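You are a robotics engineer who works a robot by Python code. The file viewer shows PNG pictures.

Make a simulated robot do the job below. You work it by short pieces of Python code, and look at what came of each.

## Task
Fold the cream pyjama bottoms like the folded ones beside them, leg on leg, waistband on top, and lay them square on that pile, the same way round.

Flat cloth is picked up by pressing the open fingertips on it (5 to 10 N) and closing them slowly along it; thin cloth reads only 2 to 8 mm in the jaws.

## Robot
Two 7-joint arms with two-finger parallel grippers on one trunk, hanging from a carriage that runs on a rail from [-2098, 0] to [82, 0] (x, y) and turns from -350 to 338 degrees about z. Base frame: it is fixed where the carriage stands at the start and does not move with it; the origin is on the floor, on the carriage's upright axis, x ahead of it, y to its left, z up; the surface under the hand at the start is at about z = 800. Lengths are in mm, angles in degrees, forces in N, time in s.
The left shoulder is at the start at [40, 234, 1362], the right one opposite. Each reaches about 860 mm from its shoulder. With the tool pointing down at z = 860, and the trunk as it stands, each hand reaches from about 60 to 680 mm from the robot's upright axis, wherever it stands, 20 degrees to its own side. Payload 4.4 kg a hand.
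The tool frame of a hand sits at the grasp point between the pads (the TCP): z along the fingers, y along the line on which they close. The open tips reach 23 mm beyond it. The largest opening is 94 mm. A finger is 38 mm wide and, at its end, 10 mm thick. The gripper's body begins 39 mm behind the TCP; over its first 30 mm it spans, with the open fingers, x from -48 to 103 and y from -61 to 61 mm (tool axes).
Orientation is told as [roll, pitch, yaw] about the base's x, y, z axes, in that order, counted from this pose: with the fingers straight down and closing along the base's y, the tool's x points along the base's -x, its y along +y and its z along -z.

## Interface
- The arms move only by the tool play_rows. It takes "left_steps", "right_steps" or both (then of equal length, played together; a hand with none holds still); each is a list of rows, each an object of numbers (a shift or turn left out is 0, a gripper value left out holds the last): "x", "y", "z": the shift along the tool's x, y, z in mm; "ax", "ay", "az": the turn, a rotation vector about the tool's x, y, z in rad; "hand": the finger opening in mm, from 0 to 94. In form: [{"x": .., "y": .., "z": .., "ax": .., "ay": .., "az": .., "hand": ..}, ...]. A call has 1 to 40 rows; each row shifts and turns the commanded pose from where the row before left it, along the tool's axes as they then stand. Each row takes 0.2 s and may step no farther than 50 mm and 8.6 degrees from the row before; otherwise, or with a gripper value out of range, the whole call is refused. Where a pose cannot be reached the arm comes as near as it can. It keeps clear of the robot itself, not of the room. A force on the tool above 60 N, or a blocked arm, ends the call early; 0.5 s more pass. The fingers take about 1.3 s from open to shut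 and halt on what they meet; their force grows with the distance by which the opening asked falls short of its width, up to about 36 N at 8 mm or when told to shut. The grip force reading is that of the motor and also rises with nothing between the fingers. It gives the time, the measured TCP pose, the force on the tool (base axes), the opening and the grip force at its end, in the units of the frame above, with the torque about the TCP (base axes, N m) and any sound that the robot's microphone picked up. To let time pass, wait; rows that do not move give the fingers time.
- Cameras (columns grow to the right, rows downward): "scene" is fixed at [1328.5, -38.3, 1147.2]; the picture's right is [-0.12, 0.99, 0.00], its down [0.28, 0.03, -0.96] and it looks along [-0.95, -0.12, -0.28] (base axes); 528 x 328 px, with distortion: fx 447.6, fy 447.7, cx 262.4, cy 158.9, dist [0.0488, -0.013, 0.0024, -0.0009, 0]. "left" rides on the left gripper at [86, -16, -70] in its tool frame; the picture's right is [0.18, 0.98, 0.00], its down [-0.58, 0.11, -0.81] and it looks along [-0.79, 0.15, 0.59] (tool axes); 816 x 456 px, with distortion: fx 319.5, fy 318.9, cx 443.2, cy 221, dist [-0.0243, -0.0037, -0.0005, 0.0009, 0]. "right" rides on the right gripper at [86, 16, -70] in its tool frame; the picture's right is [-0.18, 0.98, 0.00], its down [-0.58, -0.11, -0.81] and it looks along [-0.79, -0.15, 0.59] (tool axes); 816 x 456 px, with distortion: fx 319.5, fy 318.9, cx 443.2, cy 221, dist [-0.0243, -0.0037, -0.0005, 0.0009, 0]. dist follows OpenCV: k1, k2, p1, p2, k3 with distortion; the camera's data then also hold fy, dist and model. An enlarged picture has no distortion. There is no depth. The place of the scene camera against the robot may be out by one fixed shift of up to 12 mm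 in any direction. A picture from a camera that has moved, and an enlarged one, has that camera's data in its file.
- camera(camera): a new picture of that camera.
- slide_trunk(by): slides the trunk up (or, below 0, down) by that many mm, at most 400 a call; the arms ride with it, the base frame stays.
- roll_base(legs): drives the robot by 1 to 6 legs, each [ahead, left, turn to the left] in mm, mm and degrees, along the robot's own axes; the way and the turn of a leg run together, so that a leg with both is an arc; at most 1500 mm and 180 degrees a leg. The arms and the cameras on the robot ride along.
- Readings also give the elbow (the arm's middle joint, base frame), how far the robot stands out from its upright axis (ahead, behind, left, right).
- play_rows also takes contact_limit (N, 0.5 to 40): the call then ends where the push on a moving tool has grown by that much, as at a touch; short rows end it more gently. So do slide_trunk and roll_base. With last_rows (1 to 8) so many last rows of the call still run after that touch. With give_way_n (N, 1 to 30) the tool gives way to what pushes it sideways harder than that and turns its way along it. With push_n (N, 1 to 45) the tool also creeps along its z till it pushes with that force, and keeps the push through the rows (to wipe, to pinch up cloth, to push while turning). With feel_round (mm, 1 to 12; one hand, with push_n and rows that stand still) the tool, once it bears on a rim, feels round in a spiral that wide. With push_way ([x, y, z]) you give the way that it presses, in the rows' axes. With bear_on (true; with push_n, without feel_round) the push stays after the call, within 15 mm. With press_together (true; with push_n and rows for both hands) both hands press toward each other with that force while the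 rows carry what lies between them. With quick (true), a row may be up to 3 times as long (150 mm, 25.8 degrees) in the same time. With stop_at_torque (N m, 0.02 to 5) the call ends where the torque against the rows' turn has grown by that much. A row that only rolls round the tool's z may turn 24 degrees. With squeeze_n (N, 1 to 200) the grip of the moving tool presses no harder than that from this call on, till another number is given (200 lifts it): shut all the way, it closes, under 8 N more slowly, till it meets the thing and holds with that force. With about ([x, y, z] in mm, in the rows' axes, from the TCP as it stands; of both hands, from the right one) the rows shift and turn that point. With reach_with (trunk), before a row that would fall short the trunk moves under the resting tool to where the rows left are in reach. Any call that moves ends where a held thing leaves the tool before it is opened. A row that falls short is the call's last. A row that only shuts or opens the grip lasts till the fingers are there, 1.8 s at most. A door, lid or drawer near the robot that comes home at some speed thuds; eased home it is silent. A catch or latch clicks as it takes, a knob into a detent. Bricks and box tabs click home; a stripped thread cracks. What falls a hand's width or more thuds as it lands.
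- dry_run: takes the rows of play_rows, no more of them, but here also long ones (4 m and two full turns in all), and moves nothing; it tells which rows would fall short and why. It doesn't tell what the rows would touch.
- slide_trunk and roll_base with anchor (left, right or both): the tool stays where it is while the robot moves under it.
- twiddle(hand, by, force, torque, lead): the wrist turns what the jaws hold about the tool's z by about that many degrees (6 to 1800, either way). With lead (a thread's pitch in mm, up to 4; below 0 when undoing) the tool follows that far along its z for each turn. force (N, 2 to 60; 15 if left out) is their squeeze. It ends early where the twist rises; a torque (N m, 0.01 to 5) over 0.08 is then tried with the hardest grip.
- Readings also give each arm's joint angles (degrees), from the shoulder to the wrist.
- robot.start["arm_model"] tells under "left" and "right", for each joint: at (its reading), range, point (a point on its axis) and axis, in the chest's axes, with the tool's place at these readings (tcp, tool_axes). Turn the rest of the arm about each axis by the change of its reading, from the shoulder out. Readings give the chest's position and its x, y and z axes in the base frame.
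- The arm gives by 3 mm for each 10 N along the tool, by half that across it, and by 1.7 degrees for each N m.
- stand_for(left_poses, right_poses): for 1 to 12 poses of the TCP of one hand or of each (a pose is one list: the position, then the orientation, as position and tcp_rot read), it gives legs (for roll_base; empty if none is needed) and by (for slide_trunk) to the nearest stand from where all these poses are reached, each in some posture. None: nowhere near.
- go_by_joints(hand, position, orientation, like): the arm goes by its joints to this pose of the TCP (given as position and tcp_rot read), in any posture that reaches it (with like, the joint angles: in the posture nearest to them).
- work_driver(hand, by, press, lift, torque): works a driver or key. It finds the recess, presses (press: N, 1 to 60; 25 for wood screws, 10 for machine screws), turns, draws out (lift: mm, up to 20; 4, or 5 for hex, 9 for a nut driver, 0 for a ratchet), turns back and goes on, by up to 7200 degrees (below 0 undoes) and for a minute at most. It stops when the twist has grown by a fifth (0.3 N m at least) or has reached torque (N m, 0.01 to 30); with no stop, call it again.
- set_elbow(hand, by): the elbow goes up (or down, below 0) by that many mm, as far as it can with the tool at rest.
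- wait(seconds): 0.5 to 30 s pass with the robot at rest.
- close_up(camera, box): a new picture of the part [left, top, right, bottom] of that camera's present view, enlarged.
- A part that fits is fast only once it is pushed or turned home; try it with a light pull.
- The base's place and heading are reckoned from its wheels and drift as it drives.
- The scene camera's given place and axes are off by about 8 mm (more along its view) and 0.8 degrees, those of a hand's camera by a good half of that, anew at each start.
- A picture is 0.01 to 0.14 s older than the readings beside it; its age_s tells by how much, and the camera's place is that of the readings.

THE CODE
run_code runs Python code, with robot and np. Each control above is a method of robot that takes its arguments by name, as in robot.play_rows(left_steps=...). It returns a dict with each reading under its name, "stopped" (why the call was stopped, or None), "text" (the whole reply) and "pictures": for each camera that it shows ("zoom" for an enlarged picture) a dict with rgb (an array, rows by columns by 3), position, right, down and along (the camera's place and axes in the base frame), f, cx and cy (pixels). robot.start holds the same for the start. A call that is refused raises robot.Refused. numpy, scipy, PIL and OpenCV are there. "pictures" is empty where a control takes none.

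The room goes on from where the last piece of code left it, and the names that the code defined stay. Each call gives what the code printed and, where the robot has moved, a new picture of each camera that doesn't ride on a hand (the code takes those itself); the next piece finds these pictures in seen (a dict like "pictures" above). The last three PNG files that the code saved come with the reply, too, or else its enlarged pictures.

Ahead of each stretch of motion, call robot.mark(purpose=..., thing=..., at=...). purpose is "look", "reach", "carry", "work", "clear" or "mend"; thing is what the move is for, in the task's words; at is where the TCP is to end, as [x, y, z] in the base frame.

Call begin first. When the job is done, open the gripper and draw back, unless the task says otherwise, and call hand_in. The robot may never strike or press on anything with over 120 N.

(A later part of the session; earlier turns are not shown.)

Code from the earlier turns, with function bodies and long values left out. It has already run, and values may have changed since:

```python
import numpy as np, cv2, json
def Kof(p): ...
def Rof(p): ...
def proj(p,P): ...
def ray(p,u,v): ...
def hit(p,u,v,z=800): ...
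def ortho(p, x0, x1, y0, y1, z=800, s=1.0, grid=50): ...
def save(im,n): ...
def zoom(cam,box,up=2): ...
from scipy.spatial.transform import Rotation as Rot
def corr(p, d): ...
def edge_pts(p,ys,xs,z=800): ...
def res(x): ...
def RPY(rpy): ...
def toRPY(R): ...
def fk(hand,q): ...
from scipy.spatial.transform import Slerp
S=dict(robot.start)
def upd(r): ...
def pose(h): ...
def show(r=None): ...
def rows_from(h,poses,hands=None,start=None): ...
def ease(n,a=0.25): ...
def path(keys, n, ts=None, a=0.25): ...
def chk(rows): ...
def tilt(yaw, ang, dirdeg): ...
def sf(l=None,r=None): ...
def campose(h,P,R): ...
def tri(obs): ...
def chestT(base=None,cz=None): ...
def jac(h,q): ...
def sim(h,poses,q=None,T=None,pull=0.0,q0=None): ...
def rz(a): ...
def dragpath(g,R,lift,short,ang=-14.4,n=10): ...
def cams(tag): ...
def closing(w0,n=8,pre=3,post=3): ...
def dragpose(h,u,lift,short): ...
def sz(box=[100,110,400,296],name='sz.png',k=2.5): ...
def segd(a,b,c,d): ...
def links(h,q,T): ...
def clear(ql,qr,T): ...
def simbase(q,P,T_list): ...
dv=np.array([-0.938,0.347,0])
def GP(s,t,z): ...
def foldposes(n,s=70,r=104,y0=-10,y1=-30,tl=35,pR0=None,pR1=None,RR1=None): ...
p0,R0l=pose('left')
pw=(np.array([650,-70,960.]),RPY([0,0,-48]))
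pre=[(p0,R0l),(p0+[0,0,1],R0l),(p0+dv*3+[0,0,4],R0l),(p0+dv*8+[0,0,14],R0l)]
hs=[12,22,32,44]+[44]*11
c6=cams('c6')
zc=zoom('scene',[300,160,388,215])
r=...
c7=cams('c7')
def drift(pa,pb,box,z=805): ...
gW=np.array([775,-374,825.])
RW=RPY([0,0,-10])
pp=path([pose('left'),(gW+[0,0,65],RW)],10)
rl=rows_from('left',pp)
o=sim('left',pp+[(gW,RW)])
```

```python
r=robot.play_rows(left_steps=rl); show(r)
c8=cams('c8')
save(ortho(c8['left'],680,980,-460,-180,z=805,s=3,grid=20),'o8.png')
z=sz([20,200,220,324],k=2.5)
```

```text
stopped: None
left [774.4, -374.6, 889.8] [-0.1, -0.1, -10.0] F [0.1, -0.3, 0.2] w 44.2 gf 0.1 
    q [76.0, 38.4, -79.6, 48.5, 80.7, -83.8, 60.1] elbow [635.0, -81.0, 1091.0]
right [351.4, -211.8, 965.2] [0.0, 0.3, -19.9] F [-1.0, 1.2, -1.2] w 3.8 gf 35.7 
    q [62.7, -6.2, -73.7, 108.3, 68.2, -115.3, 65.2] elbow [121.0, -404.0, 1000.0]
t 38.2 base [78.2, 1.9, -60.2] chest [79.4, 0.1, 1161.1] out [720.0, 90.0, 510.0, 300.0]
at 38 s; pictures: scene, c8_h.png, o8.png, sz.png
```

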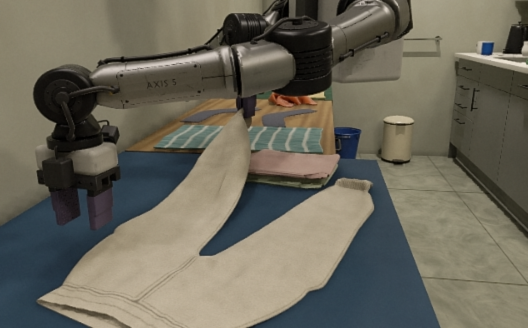

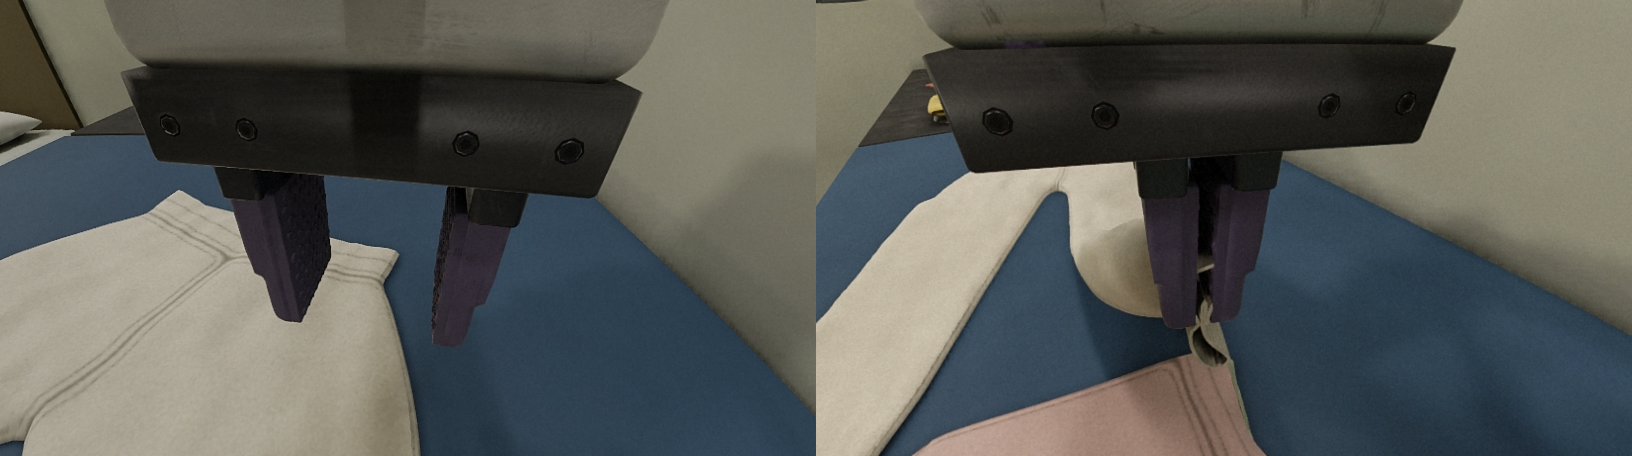

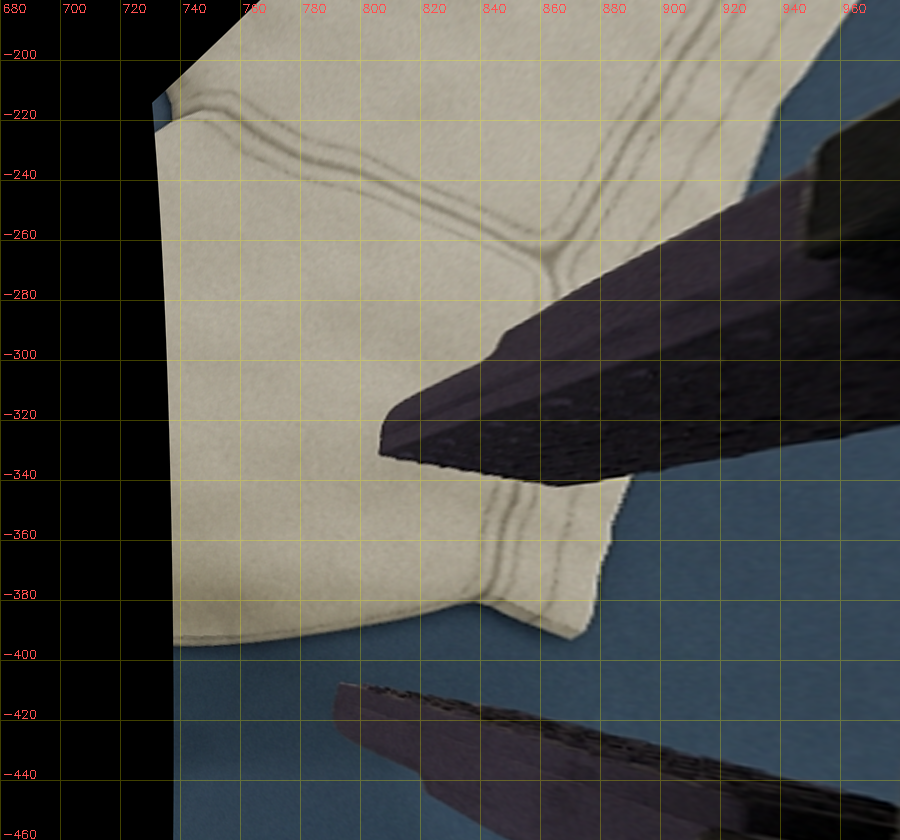

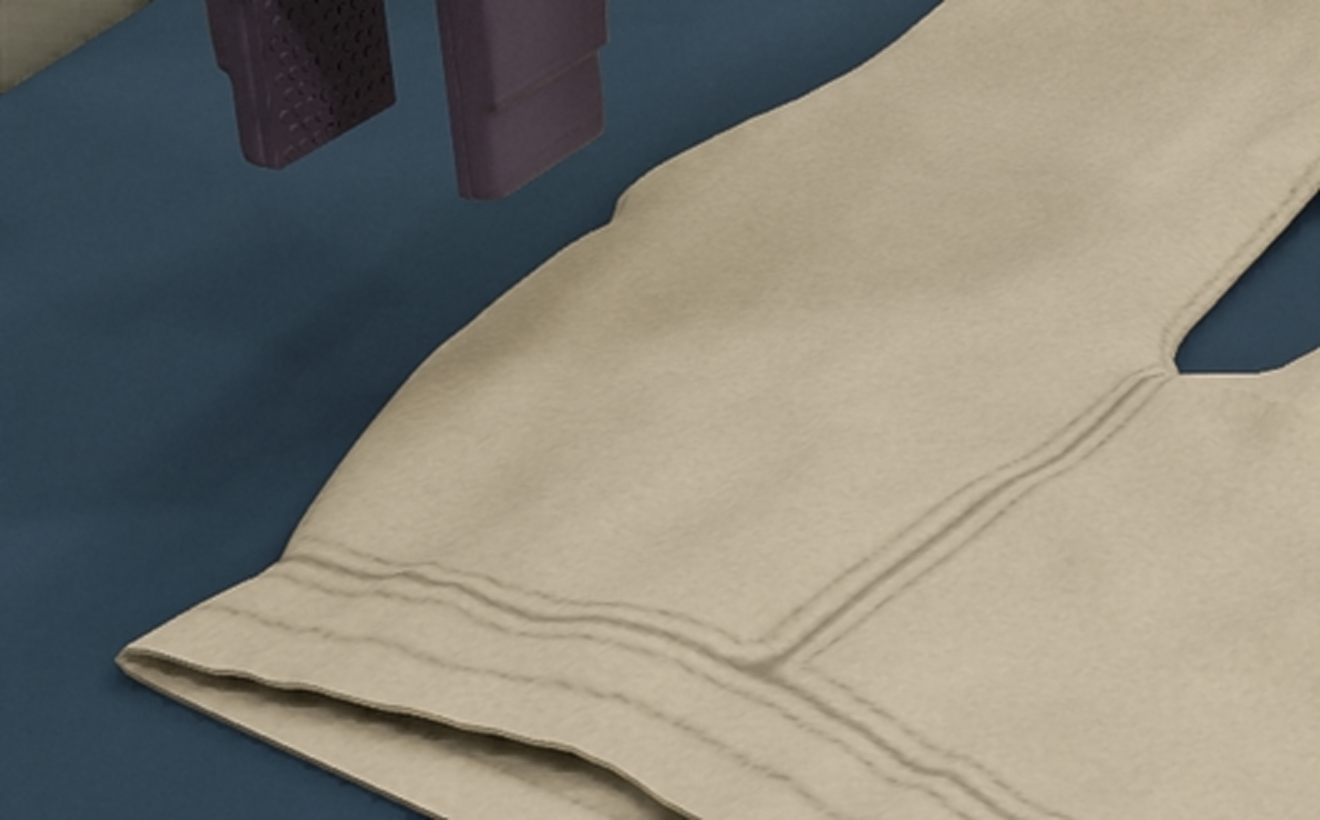

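```python
def gortho(p,W,dv,s0,s1,t0,t1,z=805,k=2.5,grid=20):
    nv=np.array([dv[1],-dv[0],0]); ss=np.arange(s1,s0,-1/k); tt=np.arange(t1,t0,-1/k)
    A,B=np.meshgrid(ss,tt); X=W+A[...,None]*dv+B[...,None]*nv; X[...,2]=z
    uv=proj(p,X).astype(np.float32); im=np.ascontiguousarray(cv2.remap(p['rgb'],uv[...,0],uv[...,1],cv2.INTER_CUBIC))
    if grid:
        ov=im.copy()
        for s_ in np.arange(np.ceil(s0/grid)*grid,s1,grid): c=int((s1-s_)*k); cv2.line(ov,(c,0),(c,im.shape[0]),(255,255,0),1)
        for t_ in np.arange(np.ceil(t0/grid)*grid,t1,grid): c=int((t1-t_)*k); cv2.line(ov,(0,c),(im.shape[1],c),(255,0,0) if t_==0 else (255,255,0),1)
        im=cv2.addWeighted(im,0.72,ov,0.28,0)
        for s_ in np.arange(np.ceil(s0/grid)*grid,s1,grid): cv2.putText(im,str(int(s_)),(int((s1-s_)*k)+2,12),0,0.38,(255,60,60),1)
        for t_ in np.arange(np.ceil(t0/grid)*grid,t1,grid): cv2.putText(im,str(int(t_)),(2,int((t1-t_)*k)-2),0,0.38,(255,60,60),1)
    return im
W0=np.array([900,-279,0.]); dv=np.array([-0.935,0.355,0]); dv/=np.linalg.norm(dv); nv=np.array([dv[1],-dv[0],0])
save(np.hstack([gortho(c8['left'],W0,dv,-40,240,-210,210),gortho(c8['scene'],W0,dv,-40,240,-210,210)]),'g8.png')
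save(gortho(c8['scene'],W0,dv,-40,660,-60,230,k=2.2),'g8s.png')
```

```text
at 38 s; pictures: g8.png, g8s.png
```

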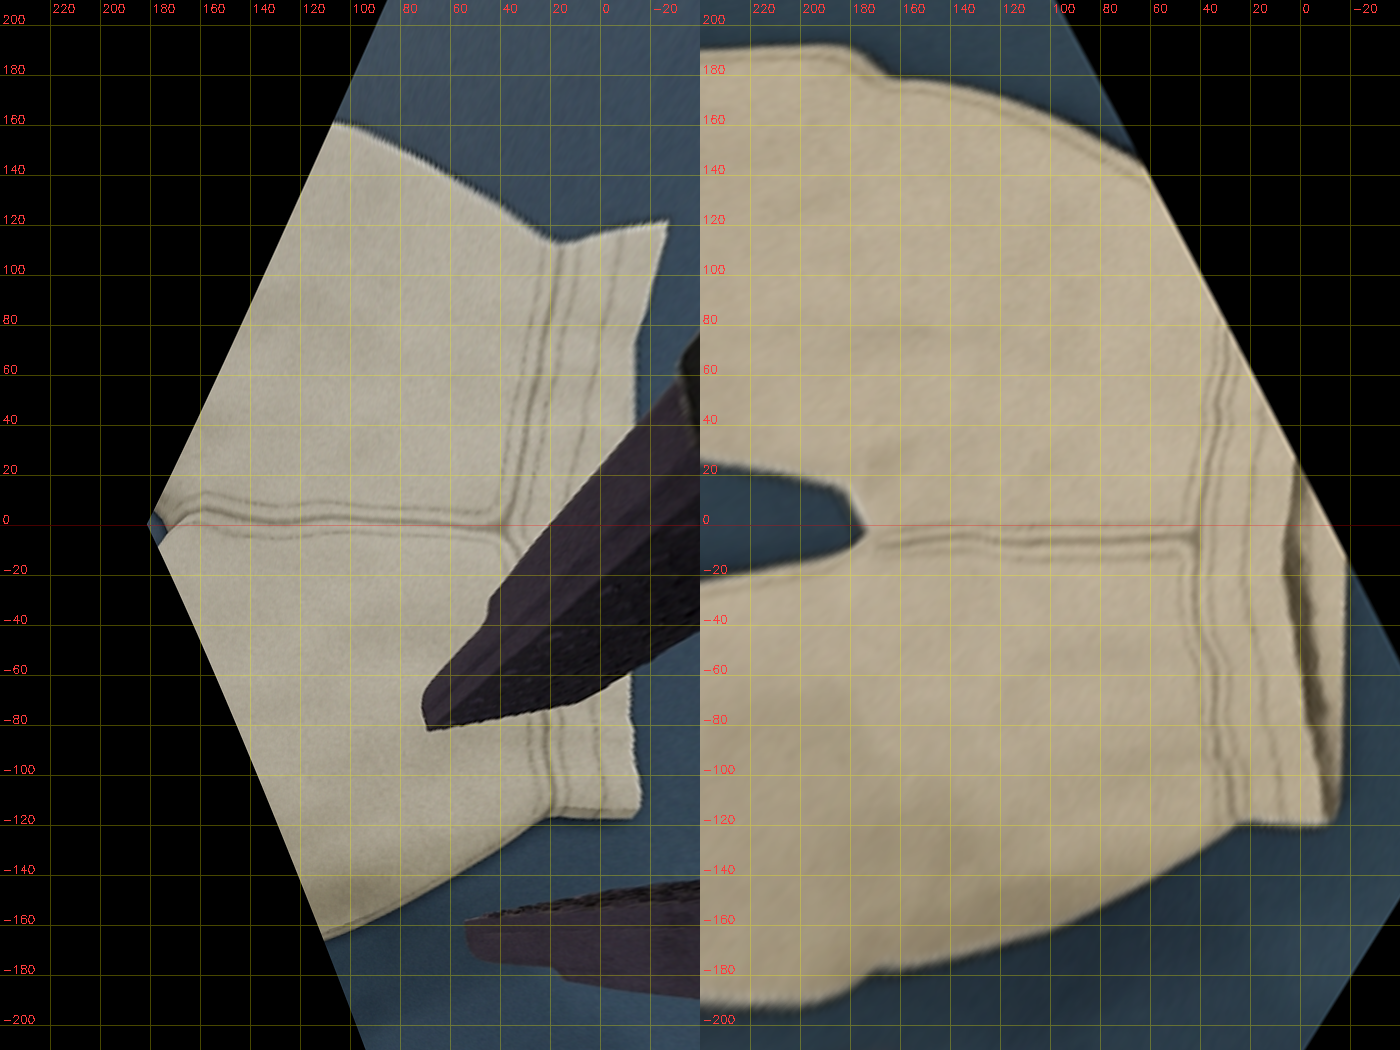

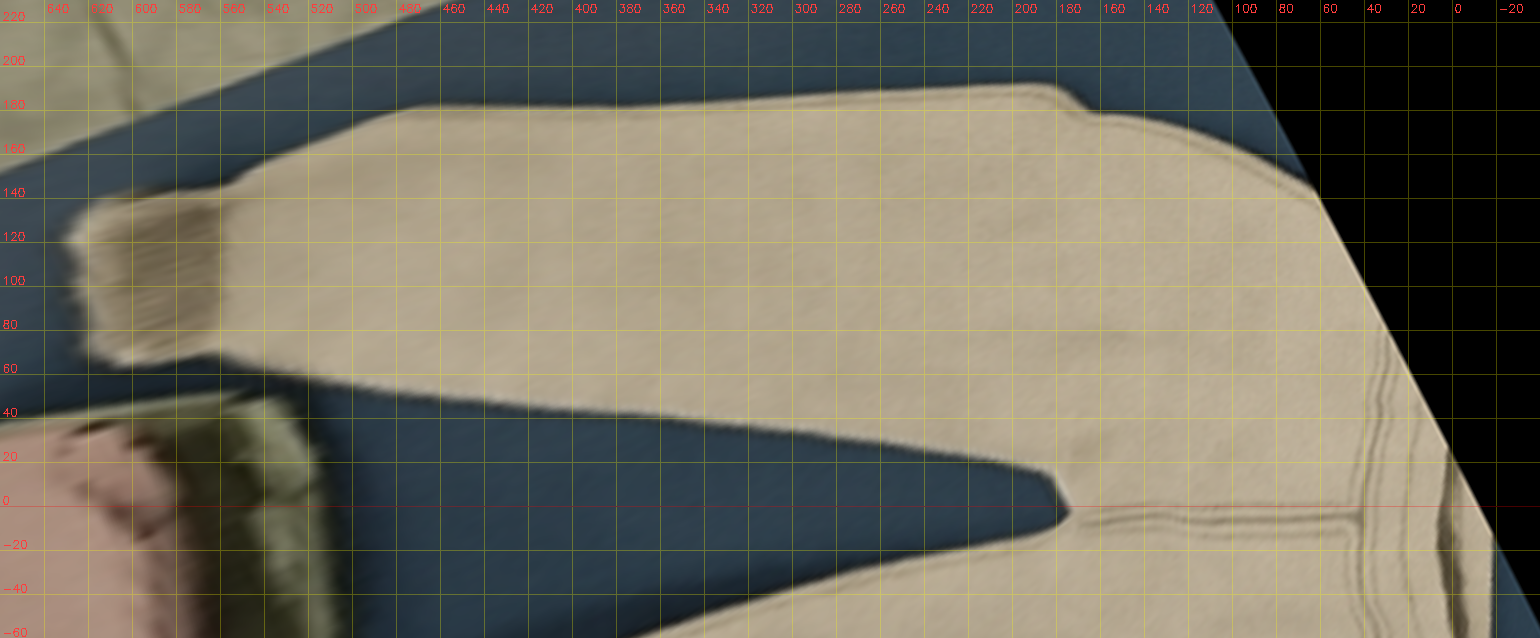

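```python
gW=np.array([776,-378,830.]); RW=RPY([0,0,-3])
rl=rows_from('left',path([pose('left'),(gW,RW)],4),[42,40,38,38])
r=robot.play_rows(left_steps=rl); show(r)
def pinch_rows(w0,side,n=7,pre=7,post=3,wend=4):
    # side=+1: the finger at tool +y stays in place
    ws=np.linspace(w0,0,n+1)[1:]; d=side*(w0-wend)/2/n
    rows=[{'z':0}]*pre+[{'hand':float(w),'y':(float(d) if i>0 else 0.0)} for i,w in enumerate(ws)]+[{'hand':0,'y':float(d)}]+[{'hand':0}]*post
    return rows
r=robot.play_rows(left_steps=[{'z':0}]*8,push_n=7); show(r)
c9=cams('c9')
```

```text
stopped: None
left [775.7, -377.9, 829.7] [-0.1, 0.1, -3.0] F [0.0, -0.1, 1.7] w 38.4 gf 0.0 
    q [71.2, 33.9, -78.5, 39.6, 79.5, -78.6, 62.7] elbow [617.0, -101.0, 1062.0]
right [351.6, -212.0, 965.5] [0.0, 0.3, -19.9] F [-1.6, 0.7, -0.9] w 3.8 gf 35.8 
    q [62.7, -6.2, -73.7, 108.3, 68.2, -115.3, 65.2] elbow [121.0, -404.0, 1000.0]
t 39.7 base [78.2, 1.9, -60.2] chest [79.5, -0.1, 1161.1] out [730.0, 90.0, 500.0, 300.0]
stopped: None
left [776.3, -378.0, 825.4] [0.1, 0.1, -2.9] F [1.0, -1.5, 4.5] w 38.4 gf 0.1 
    q [70.9, 33.4, -78.4, 38.6, 79.4, -78.3, 62.2] elbow [615.0, -103.0, 1059.0]
right [352.1, -212.3, 965.3] [0.0, 0.3, -19.9] F [-1.4, 0.6, -0.8] w 3.8 gf 36.3 
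    q [62.7, -6.3, -73.8, 108.3, 68.2, -115.3, 65.2] elbow [121.0, -404.0, 1000.0]
t 41.6 base [78.2, 1.9, -60.2] chest [79.8, -0.3, 1161.1] out [730.0, 90.0, 490.0, 300.0]
at 42 s; pictures: scene, c9_h.png
```

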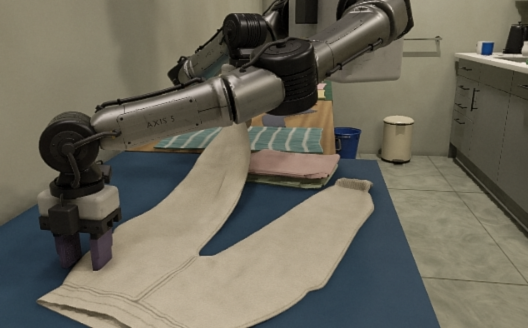

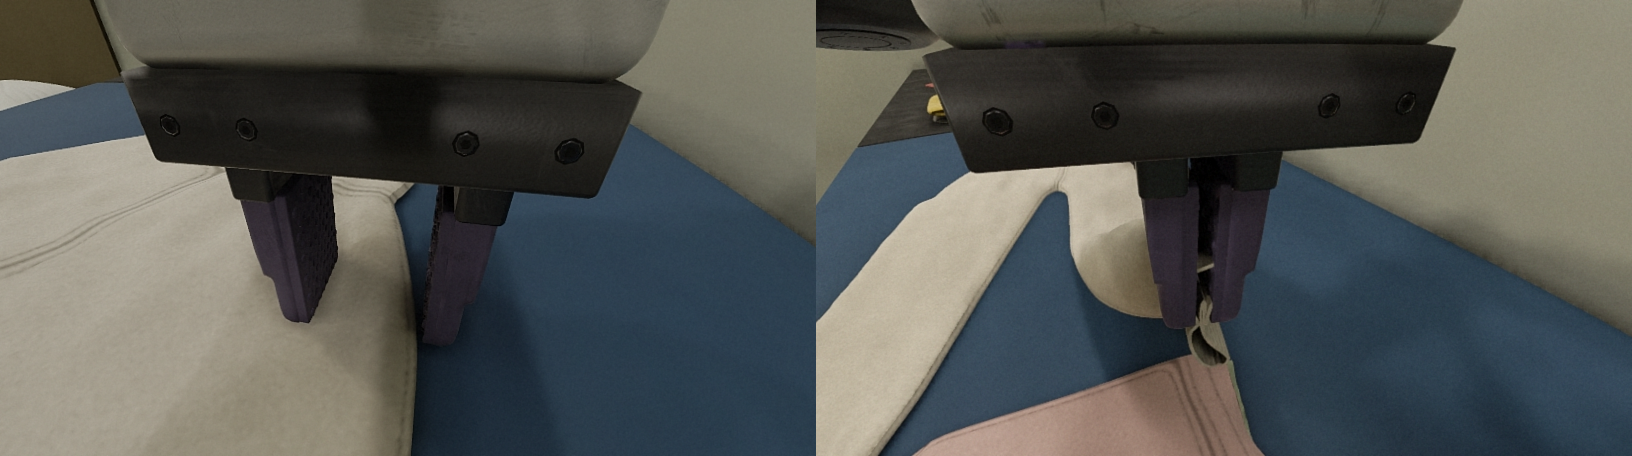

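```python
r=robot.play_rows(left_steps=pinch_rows(38,+1,n=6,pre=3),push_n=7); show(r)
c9=cams('c9'); z=sz([20,200,220,324],k=2.5)
```

```text
stopped: None
left [777.7, -362.5, 825.3] [0.1, 0.2, -3.0] F [0.5, -2.8, 7.0] w 3.2 gf 36.1 
    q [69.9, 36.9, -78.0, 44.1, 79.2, -78.6, 64.0] elbow [626.0, -82.0, 1058.0]
right [352.2, -212.4, 965.4] [0.0, 0.3, -19.9] F [-0.8, 0.8, -1.9] w 3.8 gf 36.6 
    q [62.7, -6.3, -73.7, 108.3, 68.2, -115.3, 65.2] elbow [121.0, -404.0, 1000.0]
t 44.5 base [78.2, 1.9, -60.2] chest [79.9, -0.5, 1161.1] out [720.0, 90.0, 510.0, 300.0]
at 45 s; pictures: scene, c9_h.png, sz.png
```

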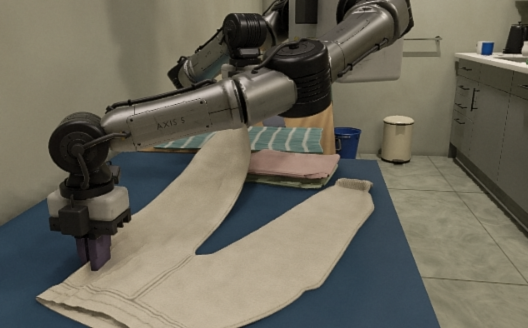

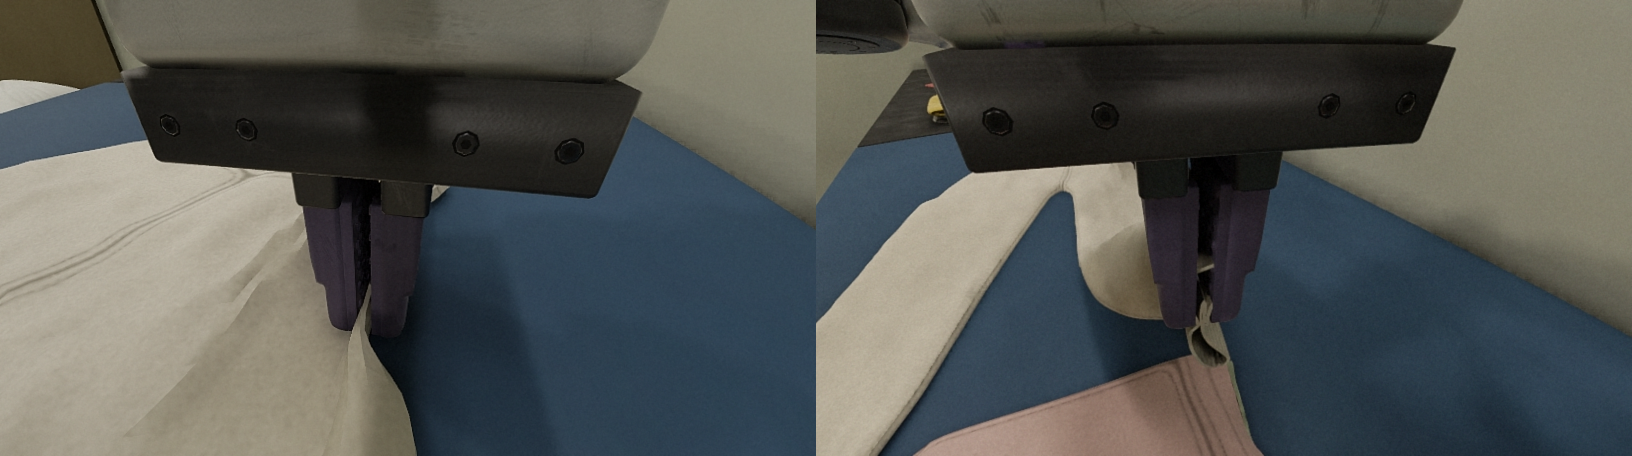

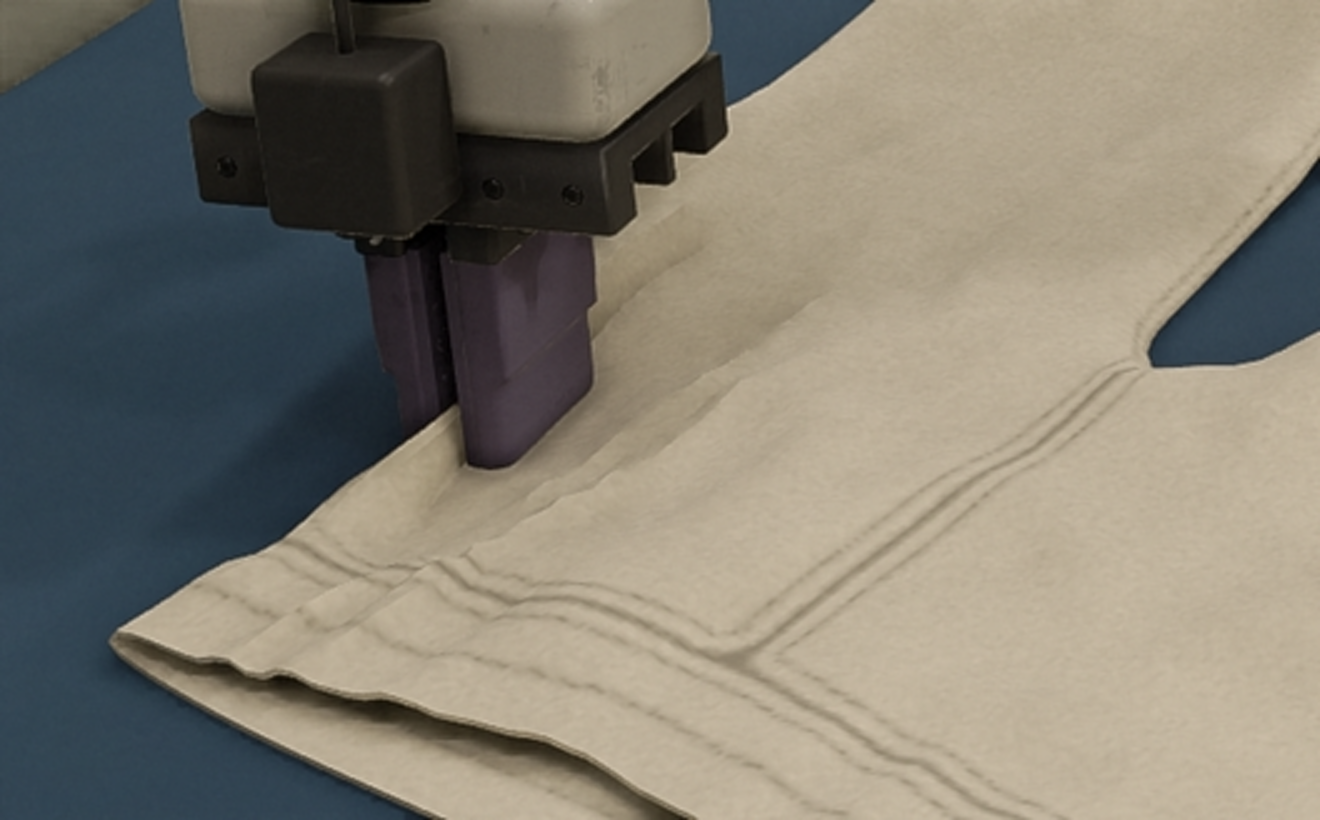

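```python
print('shift',drift(c8['scene'],c9['scene'],(700,780,-260,-170)),drift(c8['scene'],c9['scene'],(750,860,-110,0)))
W0=np.array([899,-283,0.])
def ST(P): d=np.asarray(P)-W0; return np.array([d@dv,d@nv])
pL0=pose('left'); pR0=pose('right'); s0_,t0_=ST(pL0[0]); print(s0_,t0_)
RR1=tilt(-20,22,25); pR1=np.array([418,-122,968.])
def foldL(u):
    a=np.pi*u; r_=-t0_+2*u
    tip=GP(s0_-4*u,-r_*np.cos(a),802.3+0.88*r_*np.sin(a)+23*u*u)
    R=tilt(-3-36*u,35*u,-125); return tip-23*R[:,2],R
def foldR(u):
    k=min(1,u/0.75)
    return pR0[0]+(pR1-pR0[0])*k, Slerp([0,1],Rot.from_matrix([pR0[1],RR1]))(k).as_matrix()
us=np.r_[ease(8)*0.55,0.55+ease(7)*0.45]
L=[foldL(u) for u in us]; Rr=[foldR(u) for u in us]
ol=sim('left',L); orr=sim('right',Rr)
for i in range(0,15,2): print(L[i][0].round(),ol[i][0].round(),round(ol[i][2],1),orr[i][0].round(),round(orr[i][2],1),clear(ol[i][0],orr[i][0],chestT()))
rl=rows_from('left',L); rr=rows_from('right',Rr); print(chk(rl),chk(rr))
d=robot.dry_run(left_steps=rl,right_steps=rr); print(d['text'])
```

```text
shift (np.float64(-2.5), np.float64(-6.5), 0.996) (np.float64(-1.5), np.float64(-4.0), 0.998)
85.18235287129501 -117.37932850084877
[ 778. -362.  836.] [ 70.  38. -77.  46.  80. -79.  63.] 0.0 [  62.   -7.  -74.  108.   68. -115.   65.] 0.0 (241, 337)
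[ 787. -342.  885.] [ 72.  45. -74.  55.  84. -81.  58.] 0.0 [  61.   -8.  -74.  108.   65. -111.   66.] 0.0 (246, 330)
[ 806. -297.  922.] [ 72.  54. -71.  62.  90. -82.  50.] 0.0 [  60.  -10.  -74.  108.   62. -107.   66.] 0.0 (250, 322)
[ 828. -242.  934.] [ 69.  62. -68.  65.  96. -81.  38.] 0.0 [  59.  -12.  -75.  108.   59. -104.   67.] 0.0 (249, 316)
[ 837. -218.  932.] [ 67.  65. -66.  65.  99. -80.  33.] 0.0 [  59.  -13.  -75.  107.   57. -102.   67.] 0.0 (246, 313)
[ 856. -171.  913.] [ 61.  69. -64.  62. 107. -78.  18.] 0.0 [ 58. -14. -76. 107.  54. -98.  67.] 0.0 (238, 307)
[ 869. -139.  875.] [ 55.  69. -62.  55. 115. -75.   2.] 0.0 [ 57. -14. -76. 107.  54. -98.  67.] 0.0 (237, 307)
[ 873. -132.  844.] [ 51.  67. -61.  49. 120. -75.  -9.] 0.0 [ 57. -14. -76. 107.  54. -98.  67.] 0.0 (236, 307)
(np.float64(32.2), np.float64(4.2)) (np.float64(12.5), np.float64(2.5))
every row is in reach
at 45 s; pictures: scene
```

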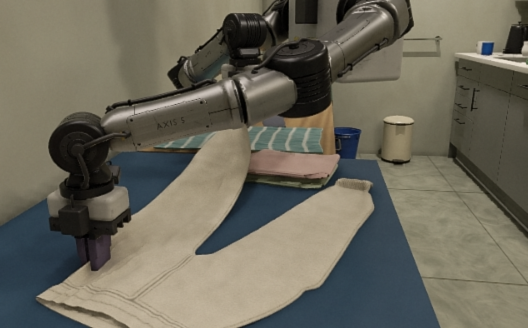

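```python
pRm=np.array([372,-128,975.]); RRm=tilt(-20,20,35)
k1=ease(8)
L=[foldL(u) for u in k1*0.55]
Rr=[(pR0[0]+(pRm-pR0[0])*k,Slerp([0,1],Rot.from_matrix([pR0[1],RRm]))(k).as_matrix()) for k in k1]
tipof=lambda P:P[0]+23*P[1][:,2]
print([round(np.linalg.norm(tipof(a)-tipof(b))) for a,b in zip(L,Rr)])
ol=sim('left',L); orr=sim('right',Rr); print(orr[-1],clear(ol[-1][0],orr[-1][0],chestT()))
rl=rows_from('left',L); rr=rows_from('right',Rr)
d=robot.dry_run(left_steps=rl,right_steps=rr); print(d['text'])
if d.get('every row is in reach') is not False and 'every row is in reach' in d['text']:
    robot.mark(purpose='work',thing='cream pyjama bottoms, leg on leg',at=foldL(1)[0].tolist())
    r=robot.play_rows(left_steps=rl,right_steps=rr); show(r)
    c10=cams('c10'); z=sz([60,90,420,314],k=2.5)
```

```text
[470, 466, 462, 460, 460, 462, 464, 465]
(array([  56.  ,  -10.69,  -73.77,  114.72,   58.73, -102.86,   70.35]), array([ 132.78, -367.76,  965.84]), np.float64(1.4974236989595145e-05)) (241, 290)
every row is in reach
stopped: None
left [831.0, -228.4, 930.6] [-18.5, 3.9, -23.5] F [-0.1, 0.6, 2.1] w 3.2 gf 36.1 
    q [66.9, 63.6, -65.9, 65.5, 96.8, -80.7, 35.9] elbow [673.0, 82.0, 1097.0]
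right [371.5, -127.8, 975.0] [16.4, -11.6, -21.5] F [-1.0, 1.2, -1.6] w 3.8 gf 36.2 
    q [65.3, -8.5, -79.6, 114.8, 64.7, -93.5, 75.2] elbow [135.0, -399.0, 1013.0]
t 46.6 base [78.2, 1.9, -60.2] chest [79.4, -0.1, 1160.8] out [610.0, 90.0, 650.0, 300.0]
at 48 s; pictures: scene, c10_h.png, sz.png
```

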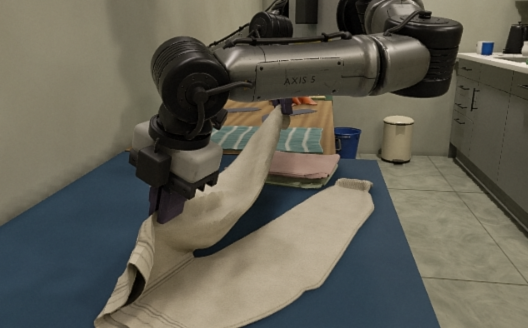

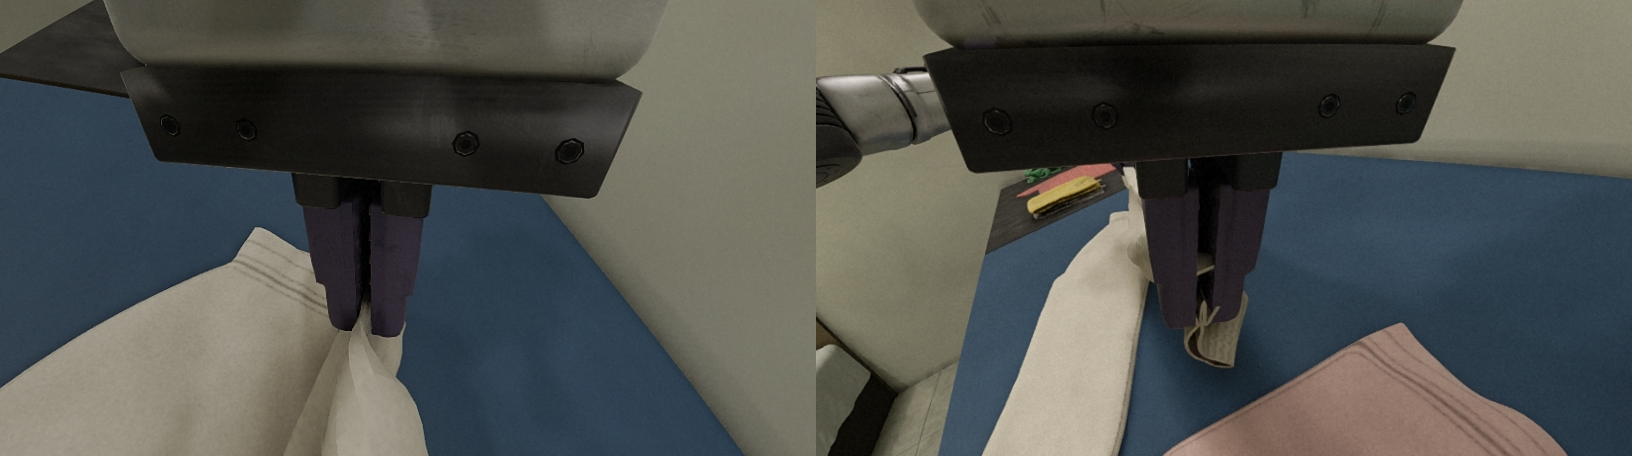

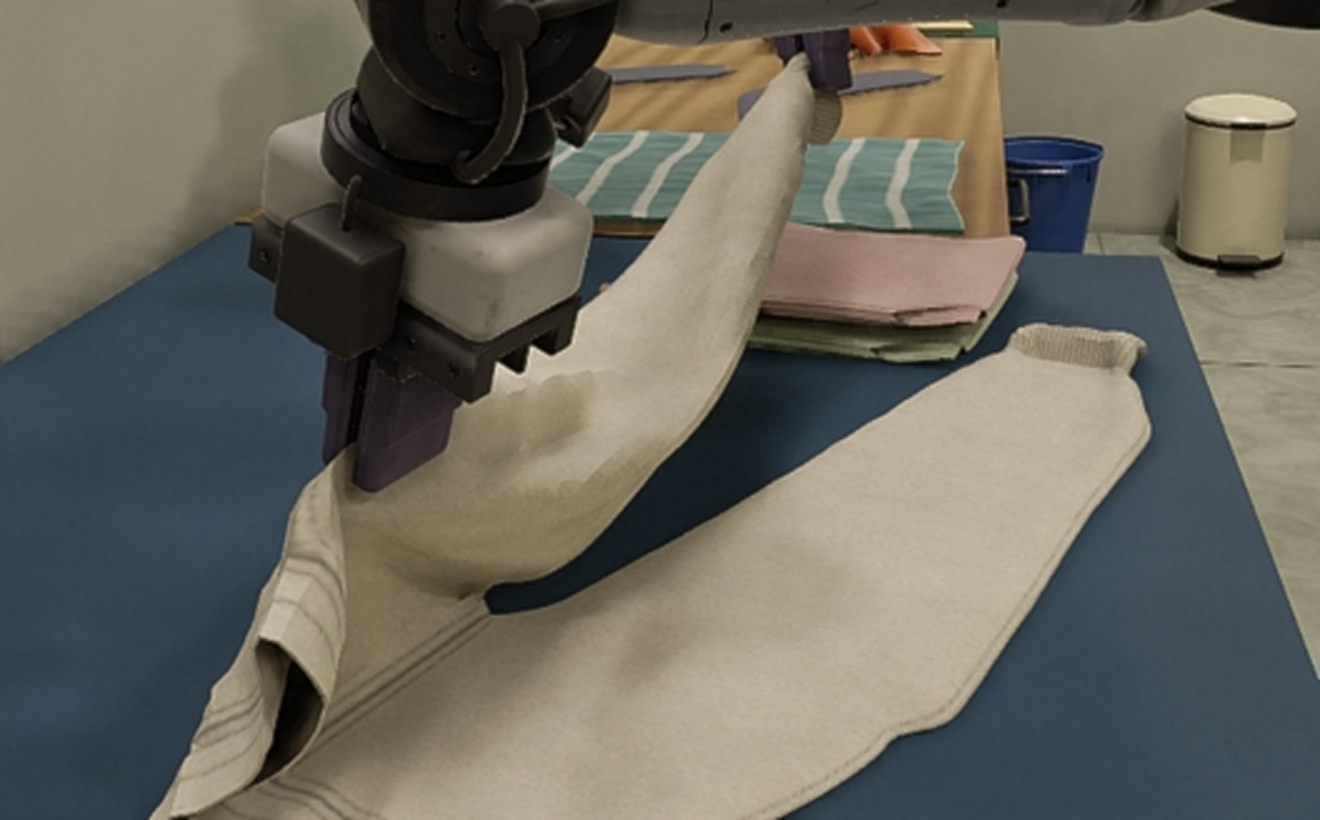

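```python
show()
za=zoom('scene',[80,170,280,328]); save(cv2.resize(za['rgb'],None,fx=2.5,fy=2.5,interpolation=cv2.INTER_CUBIC),'za.png')
zb=zoom('right',[380,120,660,276]); save(cv2.resize(zb['rgb'][::-1,::-1],None,fx=1.6,fy=1.6),'zb.png')
```

```text
left [831.0, -228.4, 930.6] [-18.5, 3.9, -23.5] F [-0.1, 0.6, 2.1] w 3.2 gf 36.1 
    q [66.9, 63.6, -65.9, 65.5, 96.8, -80.7, 35.9] elbow [673.0, 82.0, 1097.0]
right [371.5, -127.8, 975.0] [16.4, -11.6, -21.5] F [-1.0, 1.2, -1.6] w 3.8 gf 36.2 
    q [65.3, -8.5, -79.6, 114.8, 64.7, -93.5, 75.2] elbow [135.0, -399.0, 1013.0]
t 46.6 base [78.2, 1.9, -60.2] chest [79.4, -0.1, 1160.8] out [610.0, 90.0, 650.0, 300.0]
at 49 s; pictures: za.png, zb.png
```

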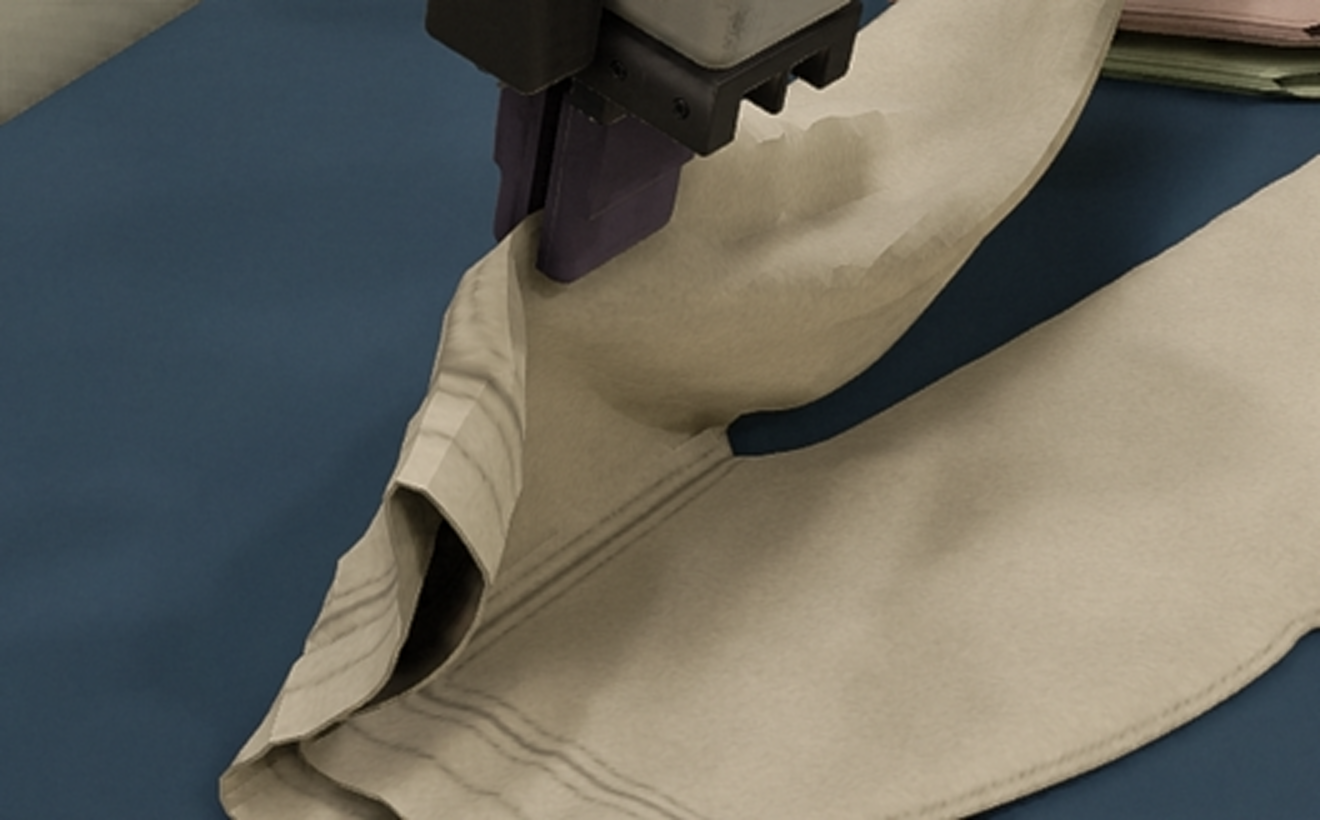

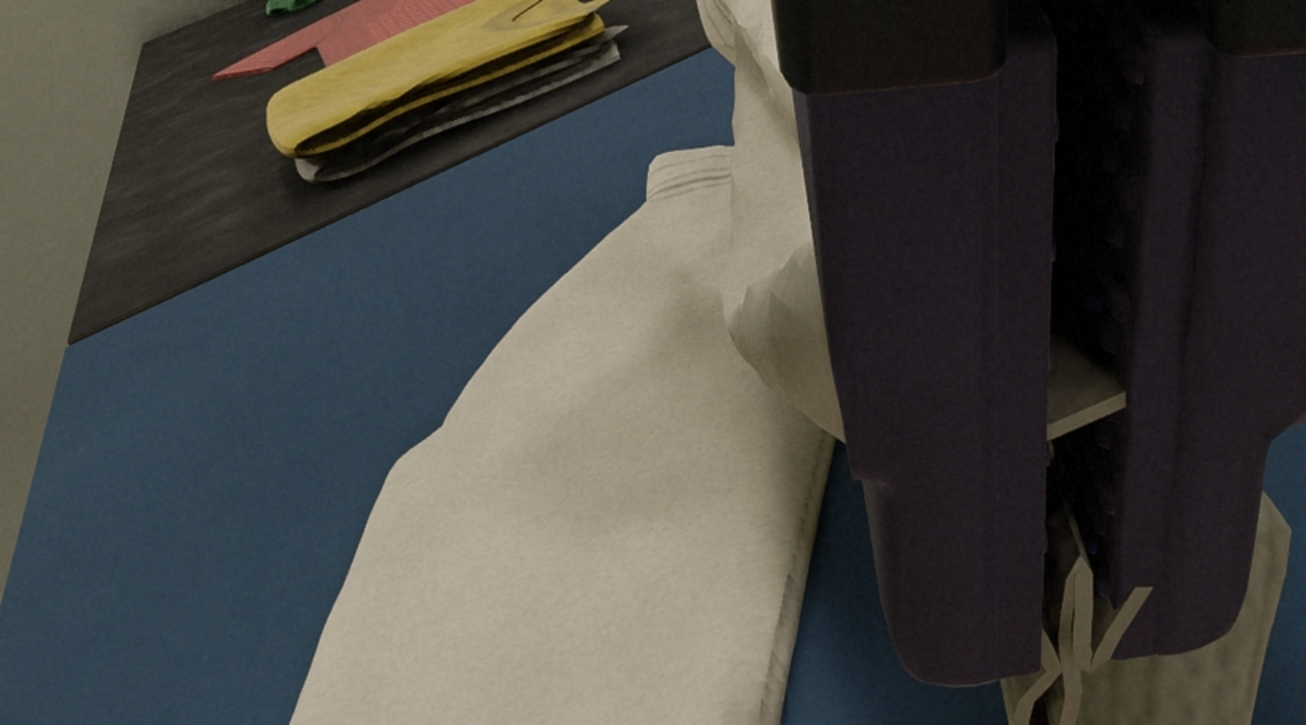

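```python
PLm=pose('left'); PRm=pose('right')
def foldL2(u):
    a=np.pi*u; r_=-t0_+2*u; k=(u-0.55)/0.45
    tip=GP(s0_-4*u,-r_*np.cos(a),802.3+0.88*r_*np.sin(a)+23*u*u)
    R=tilt(-3-36*u,35*u-3*k,-125+20*k); return tip-23*R[:,2],R
def foldR2(u,tR=(45,88),zR=(950,915)):
    k=(u-0.55)/0.45
    t_=np.interp(k,[0,0.45,1],[ST(tipof(PRm))[1],tR[0],tR[1]]); z_=np.interp(k,[0,0.45,1],[tipof(PRm)[2],zR[0],zR[1]])
    dist=np.interp(k,[0,0.3,1],[465,486,488])
    lt=tipof(foldL2(u)); sl,tl_=ST(lt)
    s_=sl+np.sqrt(dist**2-(t_-tl_)**2-(z_-lt[2])**2)
    R=Slerp([0,1],Rot.from_matrix([PRm[1],tilt(-22,30,50)]))(k).as_matrix()
    return GP(s_,t_,z_)-23*R[:,2],R
for hd in (-48,-44):
    q={h:np.array(S[h+'_joint angles']) for h in ('left','right')}
    q=simbase(q,{'left':PLm,'right':PRm},[chestT((80,a),1161) for a in np.linspace(-60,hd,6)]); T=chestT((80,hd),1161)
    print(hd,q)
    us=0.55+0.45*ease(8); L=[foldL2(u) for u in us]; Rr=[foldR2(u) for u in us]
    ol=sim('left',L,q=q['left'],T=T); orr=sim('right',Rr,q=q['right'],T=T)
    for i in range(8): print(L[i][0].round(),ol[i][0].round(),round(ol[i][2],1),Rr[i][0].round(),orr[i][0].round(),round(orr[i][2],1),clear(ol[i][0],orr[i][0],T))
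```

```text
-48 {'left': array([ 74.35,  41.03, -68.65,  48.88,  91.97, -84.38,  29.89]), 'right': array([ 64.6 ,   1.07, -76.86, 122.18,  63.03, -96.15,  83.82])}
[ 836. -220.  933.] [ 74.  42. -68.  49.  93. -84.  28.] 0.0 [ 372. -117.  974.] [ 64.  -0. -77. 122.  62. -96.  85.] 0.0 (260, 288)
[ 844. -200.  928.] [ 72.  45. -67.  51.  94. -83.  24.] 0.0 [372. -91. 973.] [ 63.  -3. -78. 122.  61. -96.  87.] 0.0 (245, 277)
[ 852. -179.  918.] [ 70.  48. -65.  52.  96. -81.  19.] 0.0 [375. -64. 972.] [ 62.  -6. -79. 120.  59. -95.  89.] 0.0 (227, 269)
[ 859. -160.  905.] [ 67.  50. -64.  52.  98. -78.  14.] 0.0 [383. -44. 968.] [ 61.  -9. -80. 118.  58. -93.  90.] 0.0 (215, 270)
[ 864. -146.  888.] [ 65.  51. -63.  52.  99. -76.   8.] 0.0 [388. -34. 958.] [ 59.  -9. -81. 117.  56. -91.  89.] 0.0 (215, 272)
[ 867. -136.  870.] [ 62.  52. -61.  52. 101. -72.   3.] 0.0 [393. -24. 948.] [ 57. -10. -82. 115.  55. -88.  89.] 0.0 (213, 275)
[ 869. -132.  853.] [ 59.  52. -60.  51. 102. -69.  -2.] 0.0 [397. -15. 939.] [ 56. -10. -83. 114.  53. -86.  89.] 0.0 (211, 277)
[ 869. -131.  845.] [ 58.  52. -60.  51. 103. -68.  -4.] 0.0 [399. -11. 935.] [ 55. -10. -83. 113.  53. -85.  88.] 0.0 (210, 278)
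-44 {'left': array([ 76.48,  32.87, -69.5 ,  40.8 ,  91.08, -85.  ,  26.21]), 'right': array([ 64.25,   4.21, -75.94, 124.63,  62.58, -97.03,  86.6 ])}
[ 836. -220.  933.] [ 76.  34. -69.  41.  92. -85.  24.] 0.0 [ 372. -117.  974.] [ 64.   3. -76. 124.  62. -97.  88.] 0.0 (261, 288)
[ 844. -200.  928.] [ 75.  37. -68.  43.  93. -84.  21.] 0.0 [372. -91. 973.] [ 63.  -0. -77. 124.  60. -96.  90.] 0.0 (248, 277)
[ 852. -179.  918.] [ 73.  40. -66.  45.  95. -82.  16.] 0.0 [375. -64. 972.] [ 62.  -4. -78. 123.  59. -96.  92.] 0.0 (231, 269)
[ 859. -160.  905.] [ 70.  42. -65.  46.  96. -80.  11.] 0.0 [383. -44. 968.] [ 61.  -6. -79. 120.  57. -94.  93.] 0.0 (220, 270)
[ 864. -146.  888.] [ 68.  44. -63.  46.  97. -77.   6.] 0.0 [388. -34. 958.] [ 59.  -7. -80. 119.  55. -91.  92.] 0.0 (219, 273)
[ 867. -136.  870.] [ 65.  44. -62.  45.  99. -74.   0.] 0.0 [393. -24. 948.] [ 57.  -7. -81. 117.  54. -89.  92.] 0.0 (217, 276)
[ 869. -132.  853.] [ 63.  45. -61.  45. 100. -71.  -4.] 0.0 [397. -15. 939.] [ 56.  -7. -82. 116.  52. -87.  91.] 0.0 (215, 278)
[ 869. -131.  845.] [ 61.  45. -60.  45. 100. -70.  -6.] 0.0 [399. -11. 935.] [ 55.  -8. -82. 115.  52. -86.  91.] 0.0 (214, 280)
at 49 s; pictures: none, as the robot has not moved
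```

```python
us=0.55+0.45*ease(9); L=[foldL2(u) for u in us]; Rr=[foldR2(u) for u in us]; T=chestT()
ol=sim('left',L); orr=sim('right',Rr)
for i in range(9): print(L[i][0].round(),ol[i][0].round(),round(ol[i][2],1),Rr[i][0].round(),orr[i][0].round(),orr[i][1].round(),round(orr[i][2],1),clear(ol[i][0],orr[i][0],T))
rl=rows_from('left',L); rr=rows_from('right',Rr); print(chk(rl),chk(rr))
print(robot.dry_run(left_steps=rl,right_steps=rr)['text'])
```

```text
[ 835. -222.  933.] [ 67.  64. -65.  65.  98. -80.  34.] 0.0 [ 372. -119.  975.] [ 65. -10. -80. 115.  64. -93.  76.] [ 140. -394. 1011.] 0.0 (234, 288)
[ 842. -205.  929.] [ 65.  67. -65.  66. 100. -79.  30.] 0.0 [372. -98. 974.] [ 64. -12. -81. 115.  63. -93.  78.] [ 148. -382. 1006.] 0.0 (218, 278)
[ 849. -185.  922.] [ 62.  69. -64.  66. 102. -76.  25.] 0.0 [372. -72. 972.] [ 63. -14. -82. 115.  62. -92.  81.] [ 158. -367. 1001.] 0.0 (199, 267)
[ 856. -168.  911.] [ 59.  71. -63.  66. 105. -73.  19.] 0.0 [380. -50. 971.] [ 61. -17. -83. 113.  61. -91.  82.] [ 168. -351.  997.] 0.0 (183, 265)
[ 861. -153.  898.] [ 56.  73. -63.  66. 108. -70.  14.] 0.0 [385. -40. 963.] [ 60. -18. -84. 111.  60. -89.  82.] [ 169. -343.  990.] 0.0 (180, 266)
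[ 865. -142.  883.] [ 53.  74. -62.  65. 111. -66.   8.] 0.0 [390. -31. 954.] [ 58. -18. -85. 110.  59. -87.  81.] [ 169. -337.  982.] 0.0 (179, 267)
[ 868. -135.  866.] [ 50.  74. -62.  65. 114. -63.   2.] 0.0 [394. -22. 946.] [ 57. -18. -86. 109.  58. -85.  81.] [ 168. -330.  974.] 0.0 (179, 268)
[ 869. -131.  851.] [ 47.  74. -61.  64. 116. -60.  -2.] 0.0 [398. -14. 938.] [ 56. -19. -87. 108.  57. -83.  81.] [ 167. -325.  968.] 0.0 (179, 270)
[ 869. -131.  845.] [ 46.  74. -61.  64. 117. -58.  -4.] 0.0 [399. -11. 935.] [ 55. -19. -87. 107.  56. -83.  81.] [ 167. -322.  965.] 0.0 (179, 271)
(np.float64(22.2), np.float64(3.3)) (np.float64(25.4), np.float64(1.7))
every row is in reach
at 49 s; pictures: scene
```

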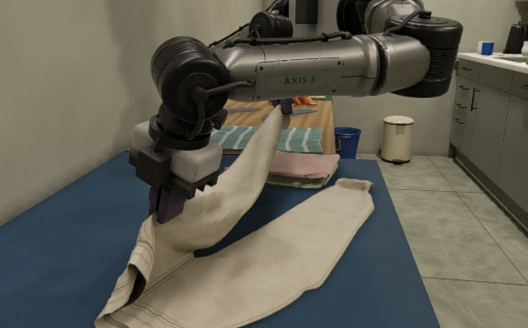

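```python
us=0.55+0.21*ease(5); L=[foldL2(u) for u in us]; Rr=[foldR2(u) for u in us]
r=robot.play_rows(left_steps=rows_from('left',L),right_steps=rows_from('right',Rr)); show(r)
c11=cams('c11'); z=sz([60,90,420,314],k=2.5)
```

```text
stopped: None
left [857.4, -164.4, 907.2] [-25.5, -2.0, -29.9] F [-0.4, -2.1, 1.9] w 3.2 gf 36.4 
    q [57.6, 71.4, -61.9, 66.0, 105.9, -72.5, 17.5] elbow [669.0, 138.0, 1095.0]
right [382.3, -46.6, 969.6] [22.3, -10.4, -22.9] F [0.0, 1.4, -0.4] w 3.8 gf 36.0 
    q [60.9, -17.3, -82.9, 112.2, 60.6, -90.7, 81.8] elbow [169.0, -347.0, 995.0]
t 50.3 base [78.2, 1.9, -60.2] chest [79.3, -0.3, 1160.8] out [560.0, 90.0, 710.0, 310.0]
at 51 s; pictures: scene, c11_h.png, sz.png
```

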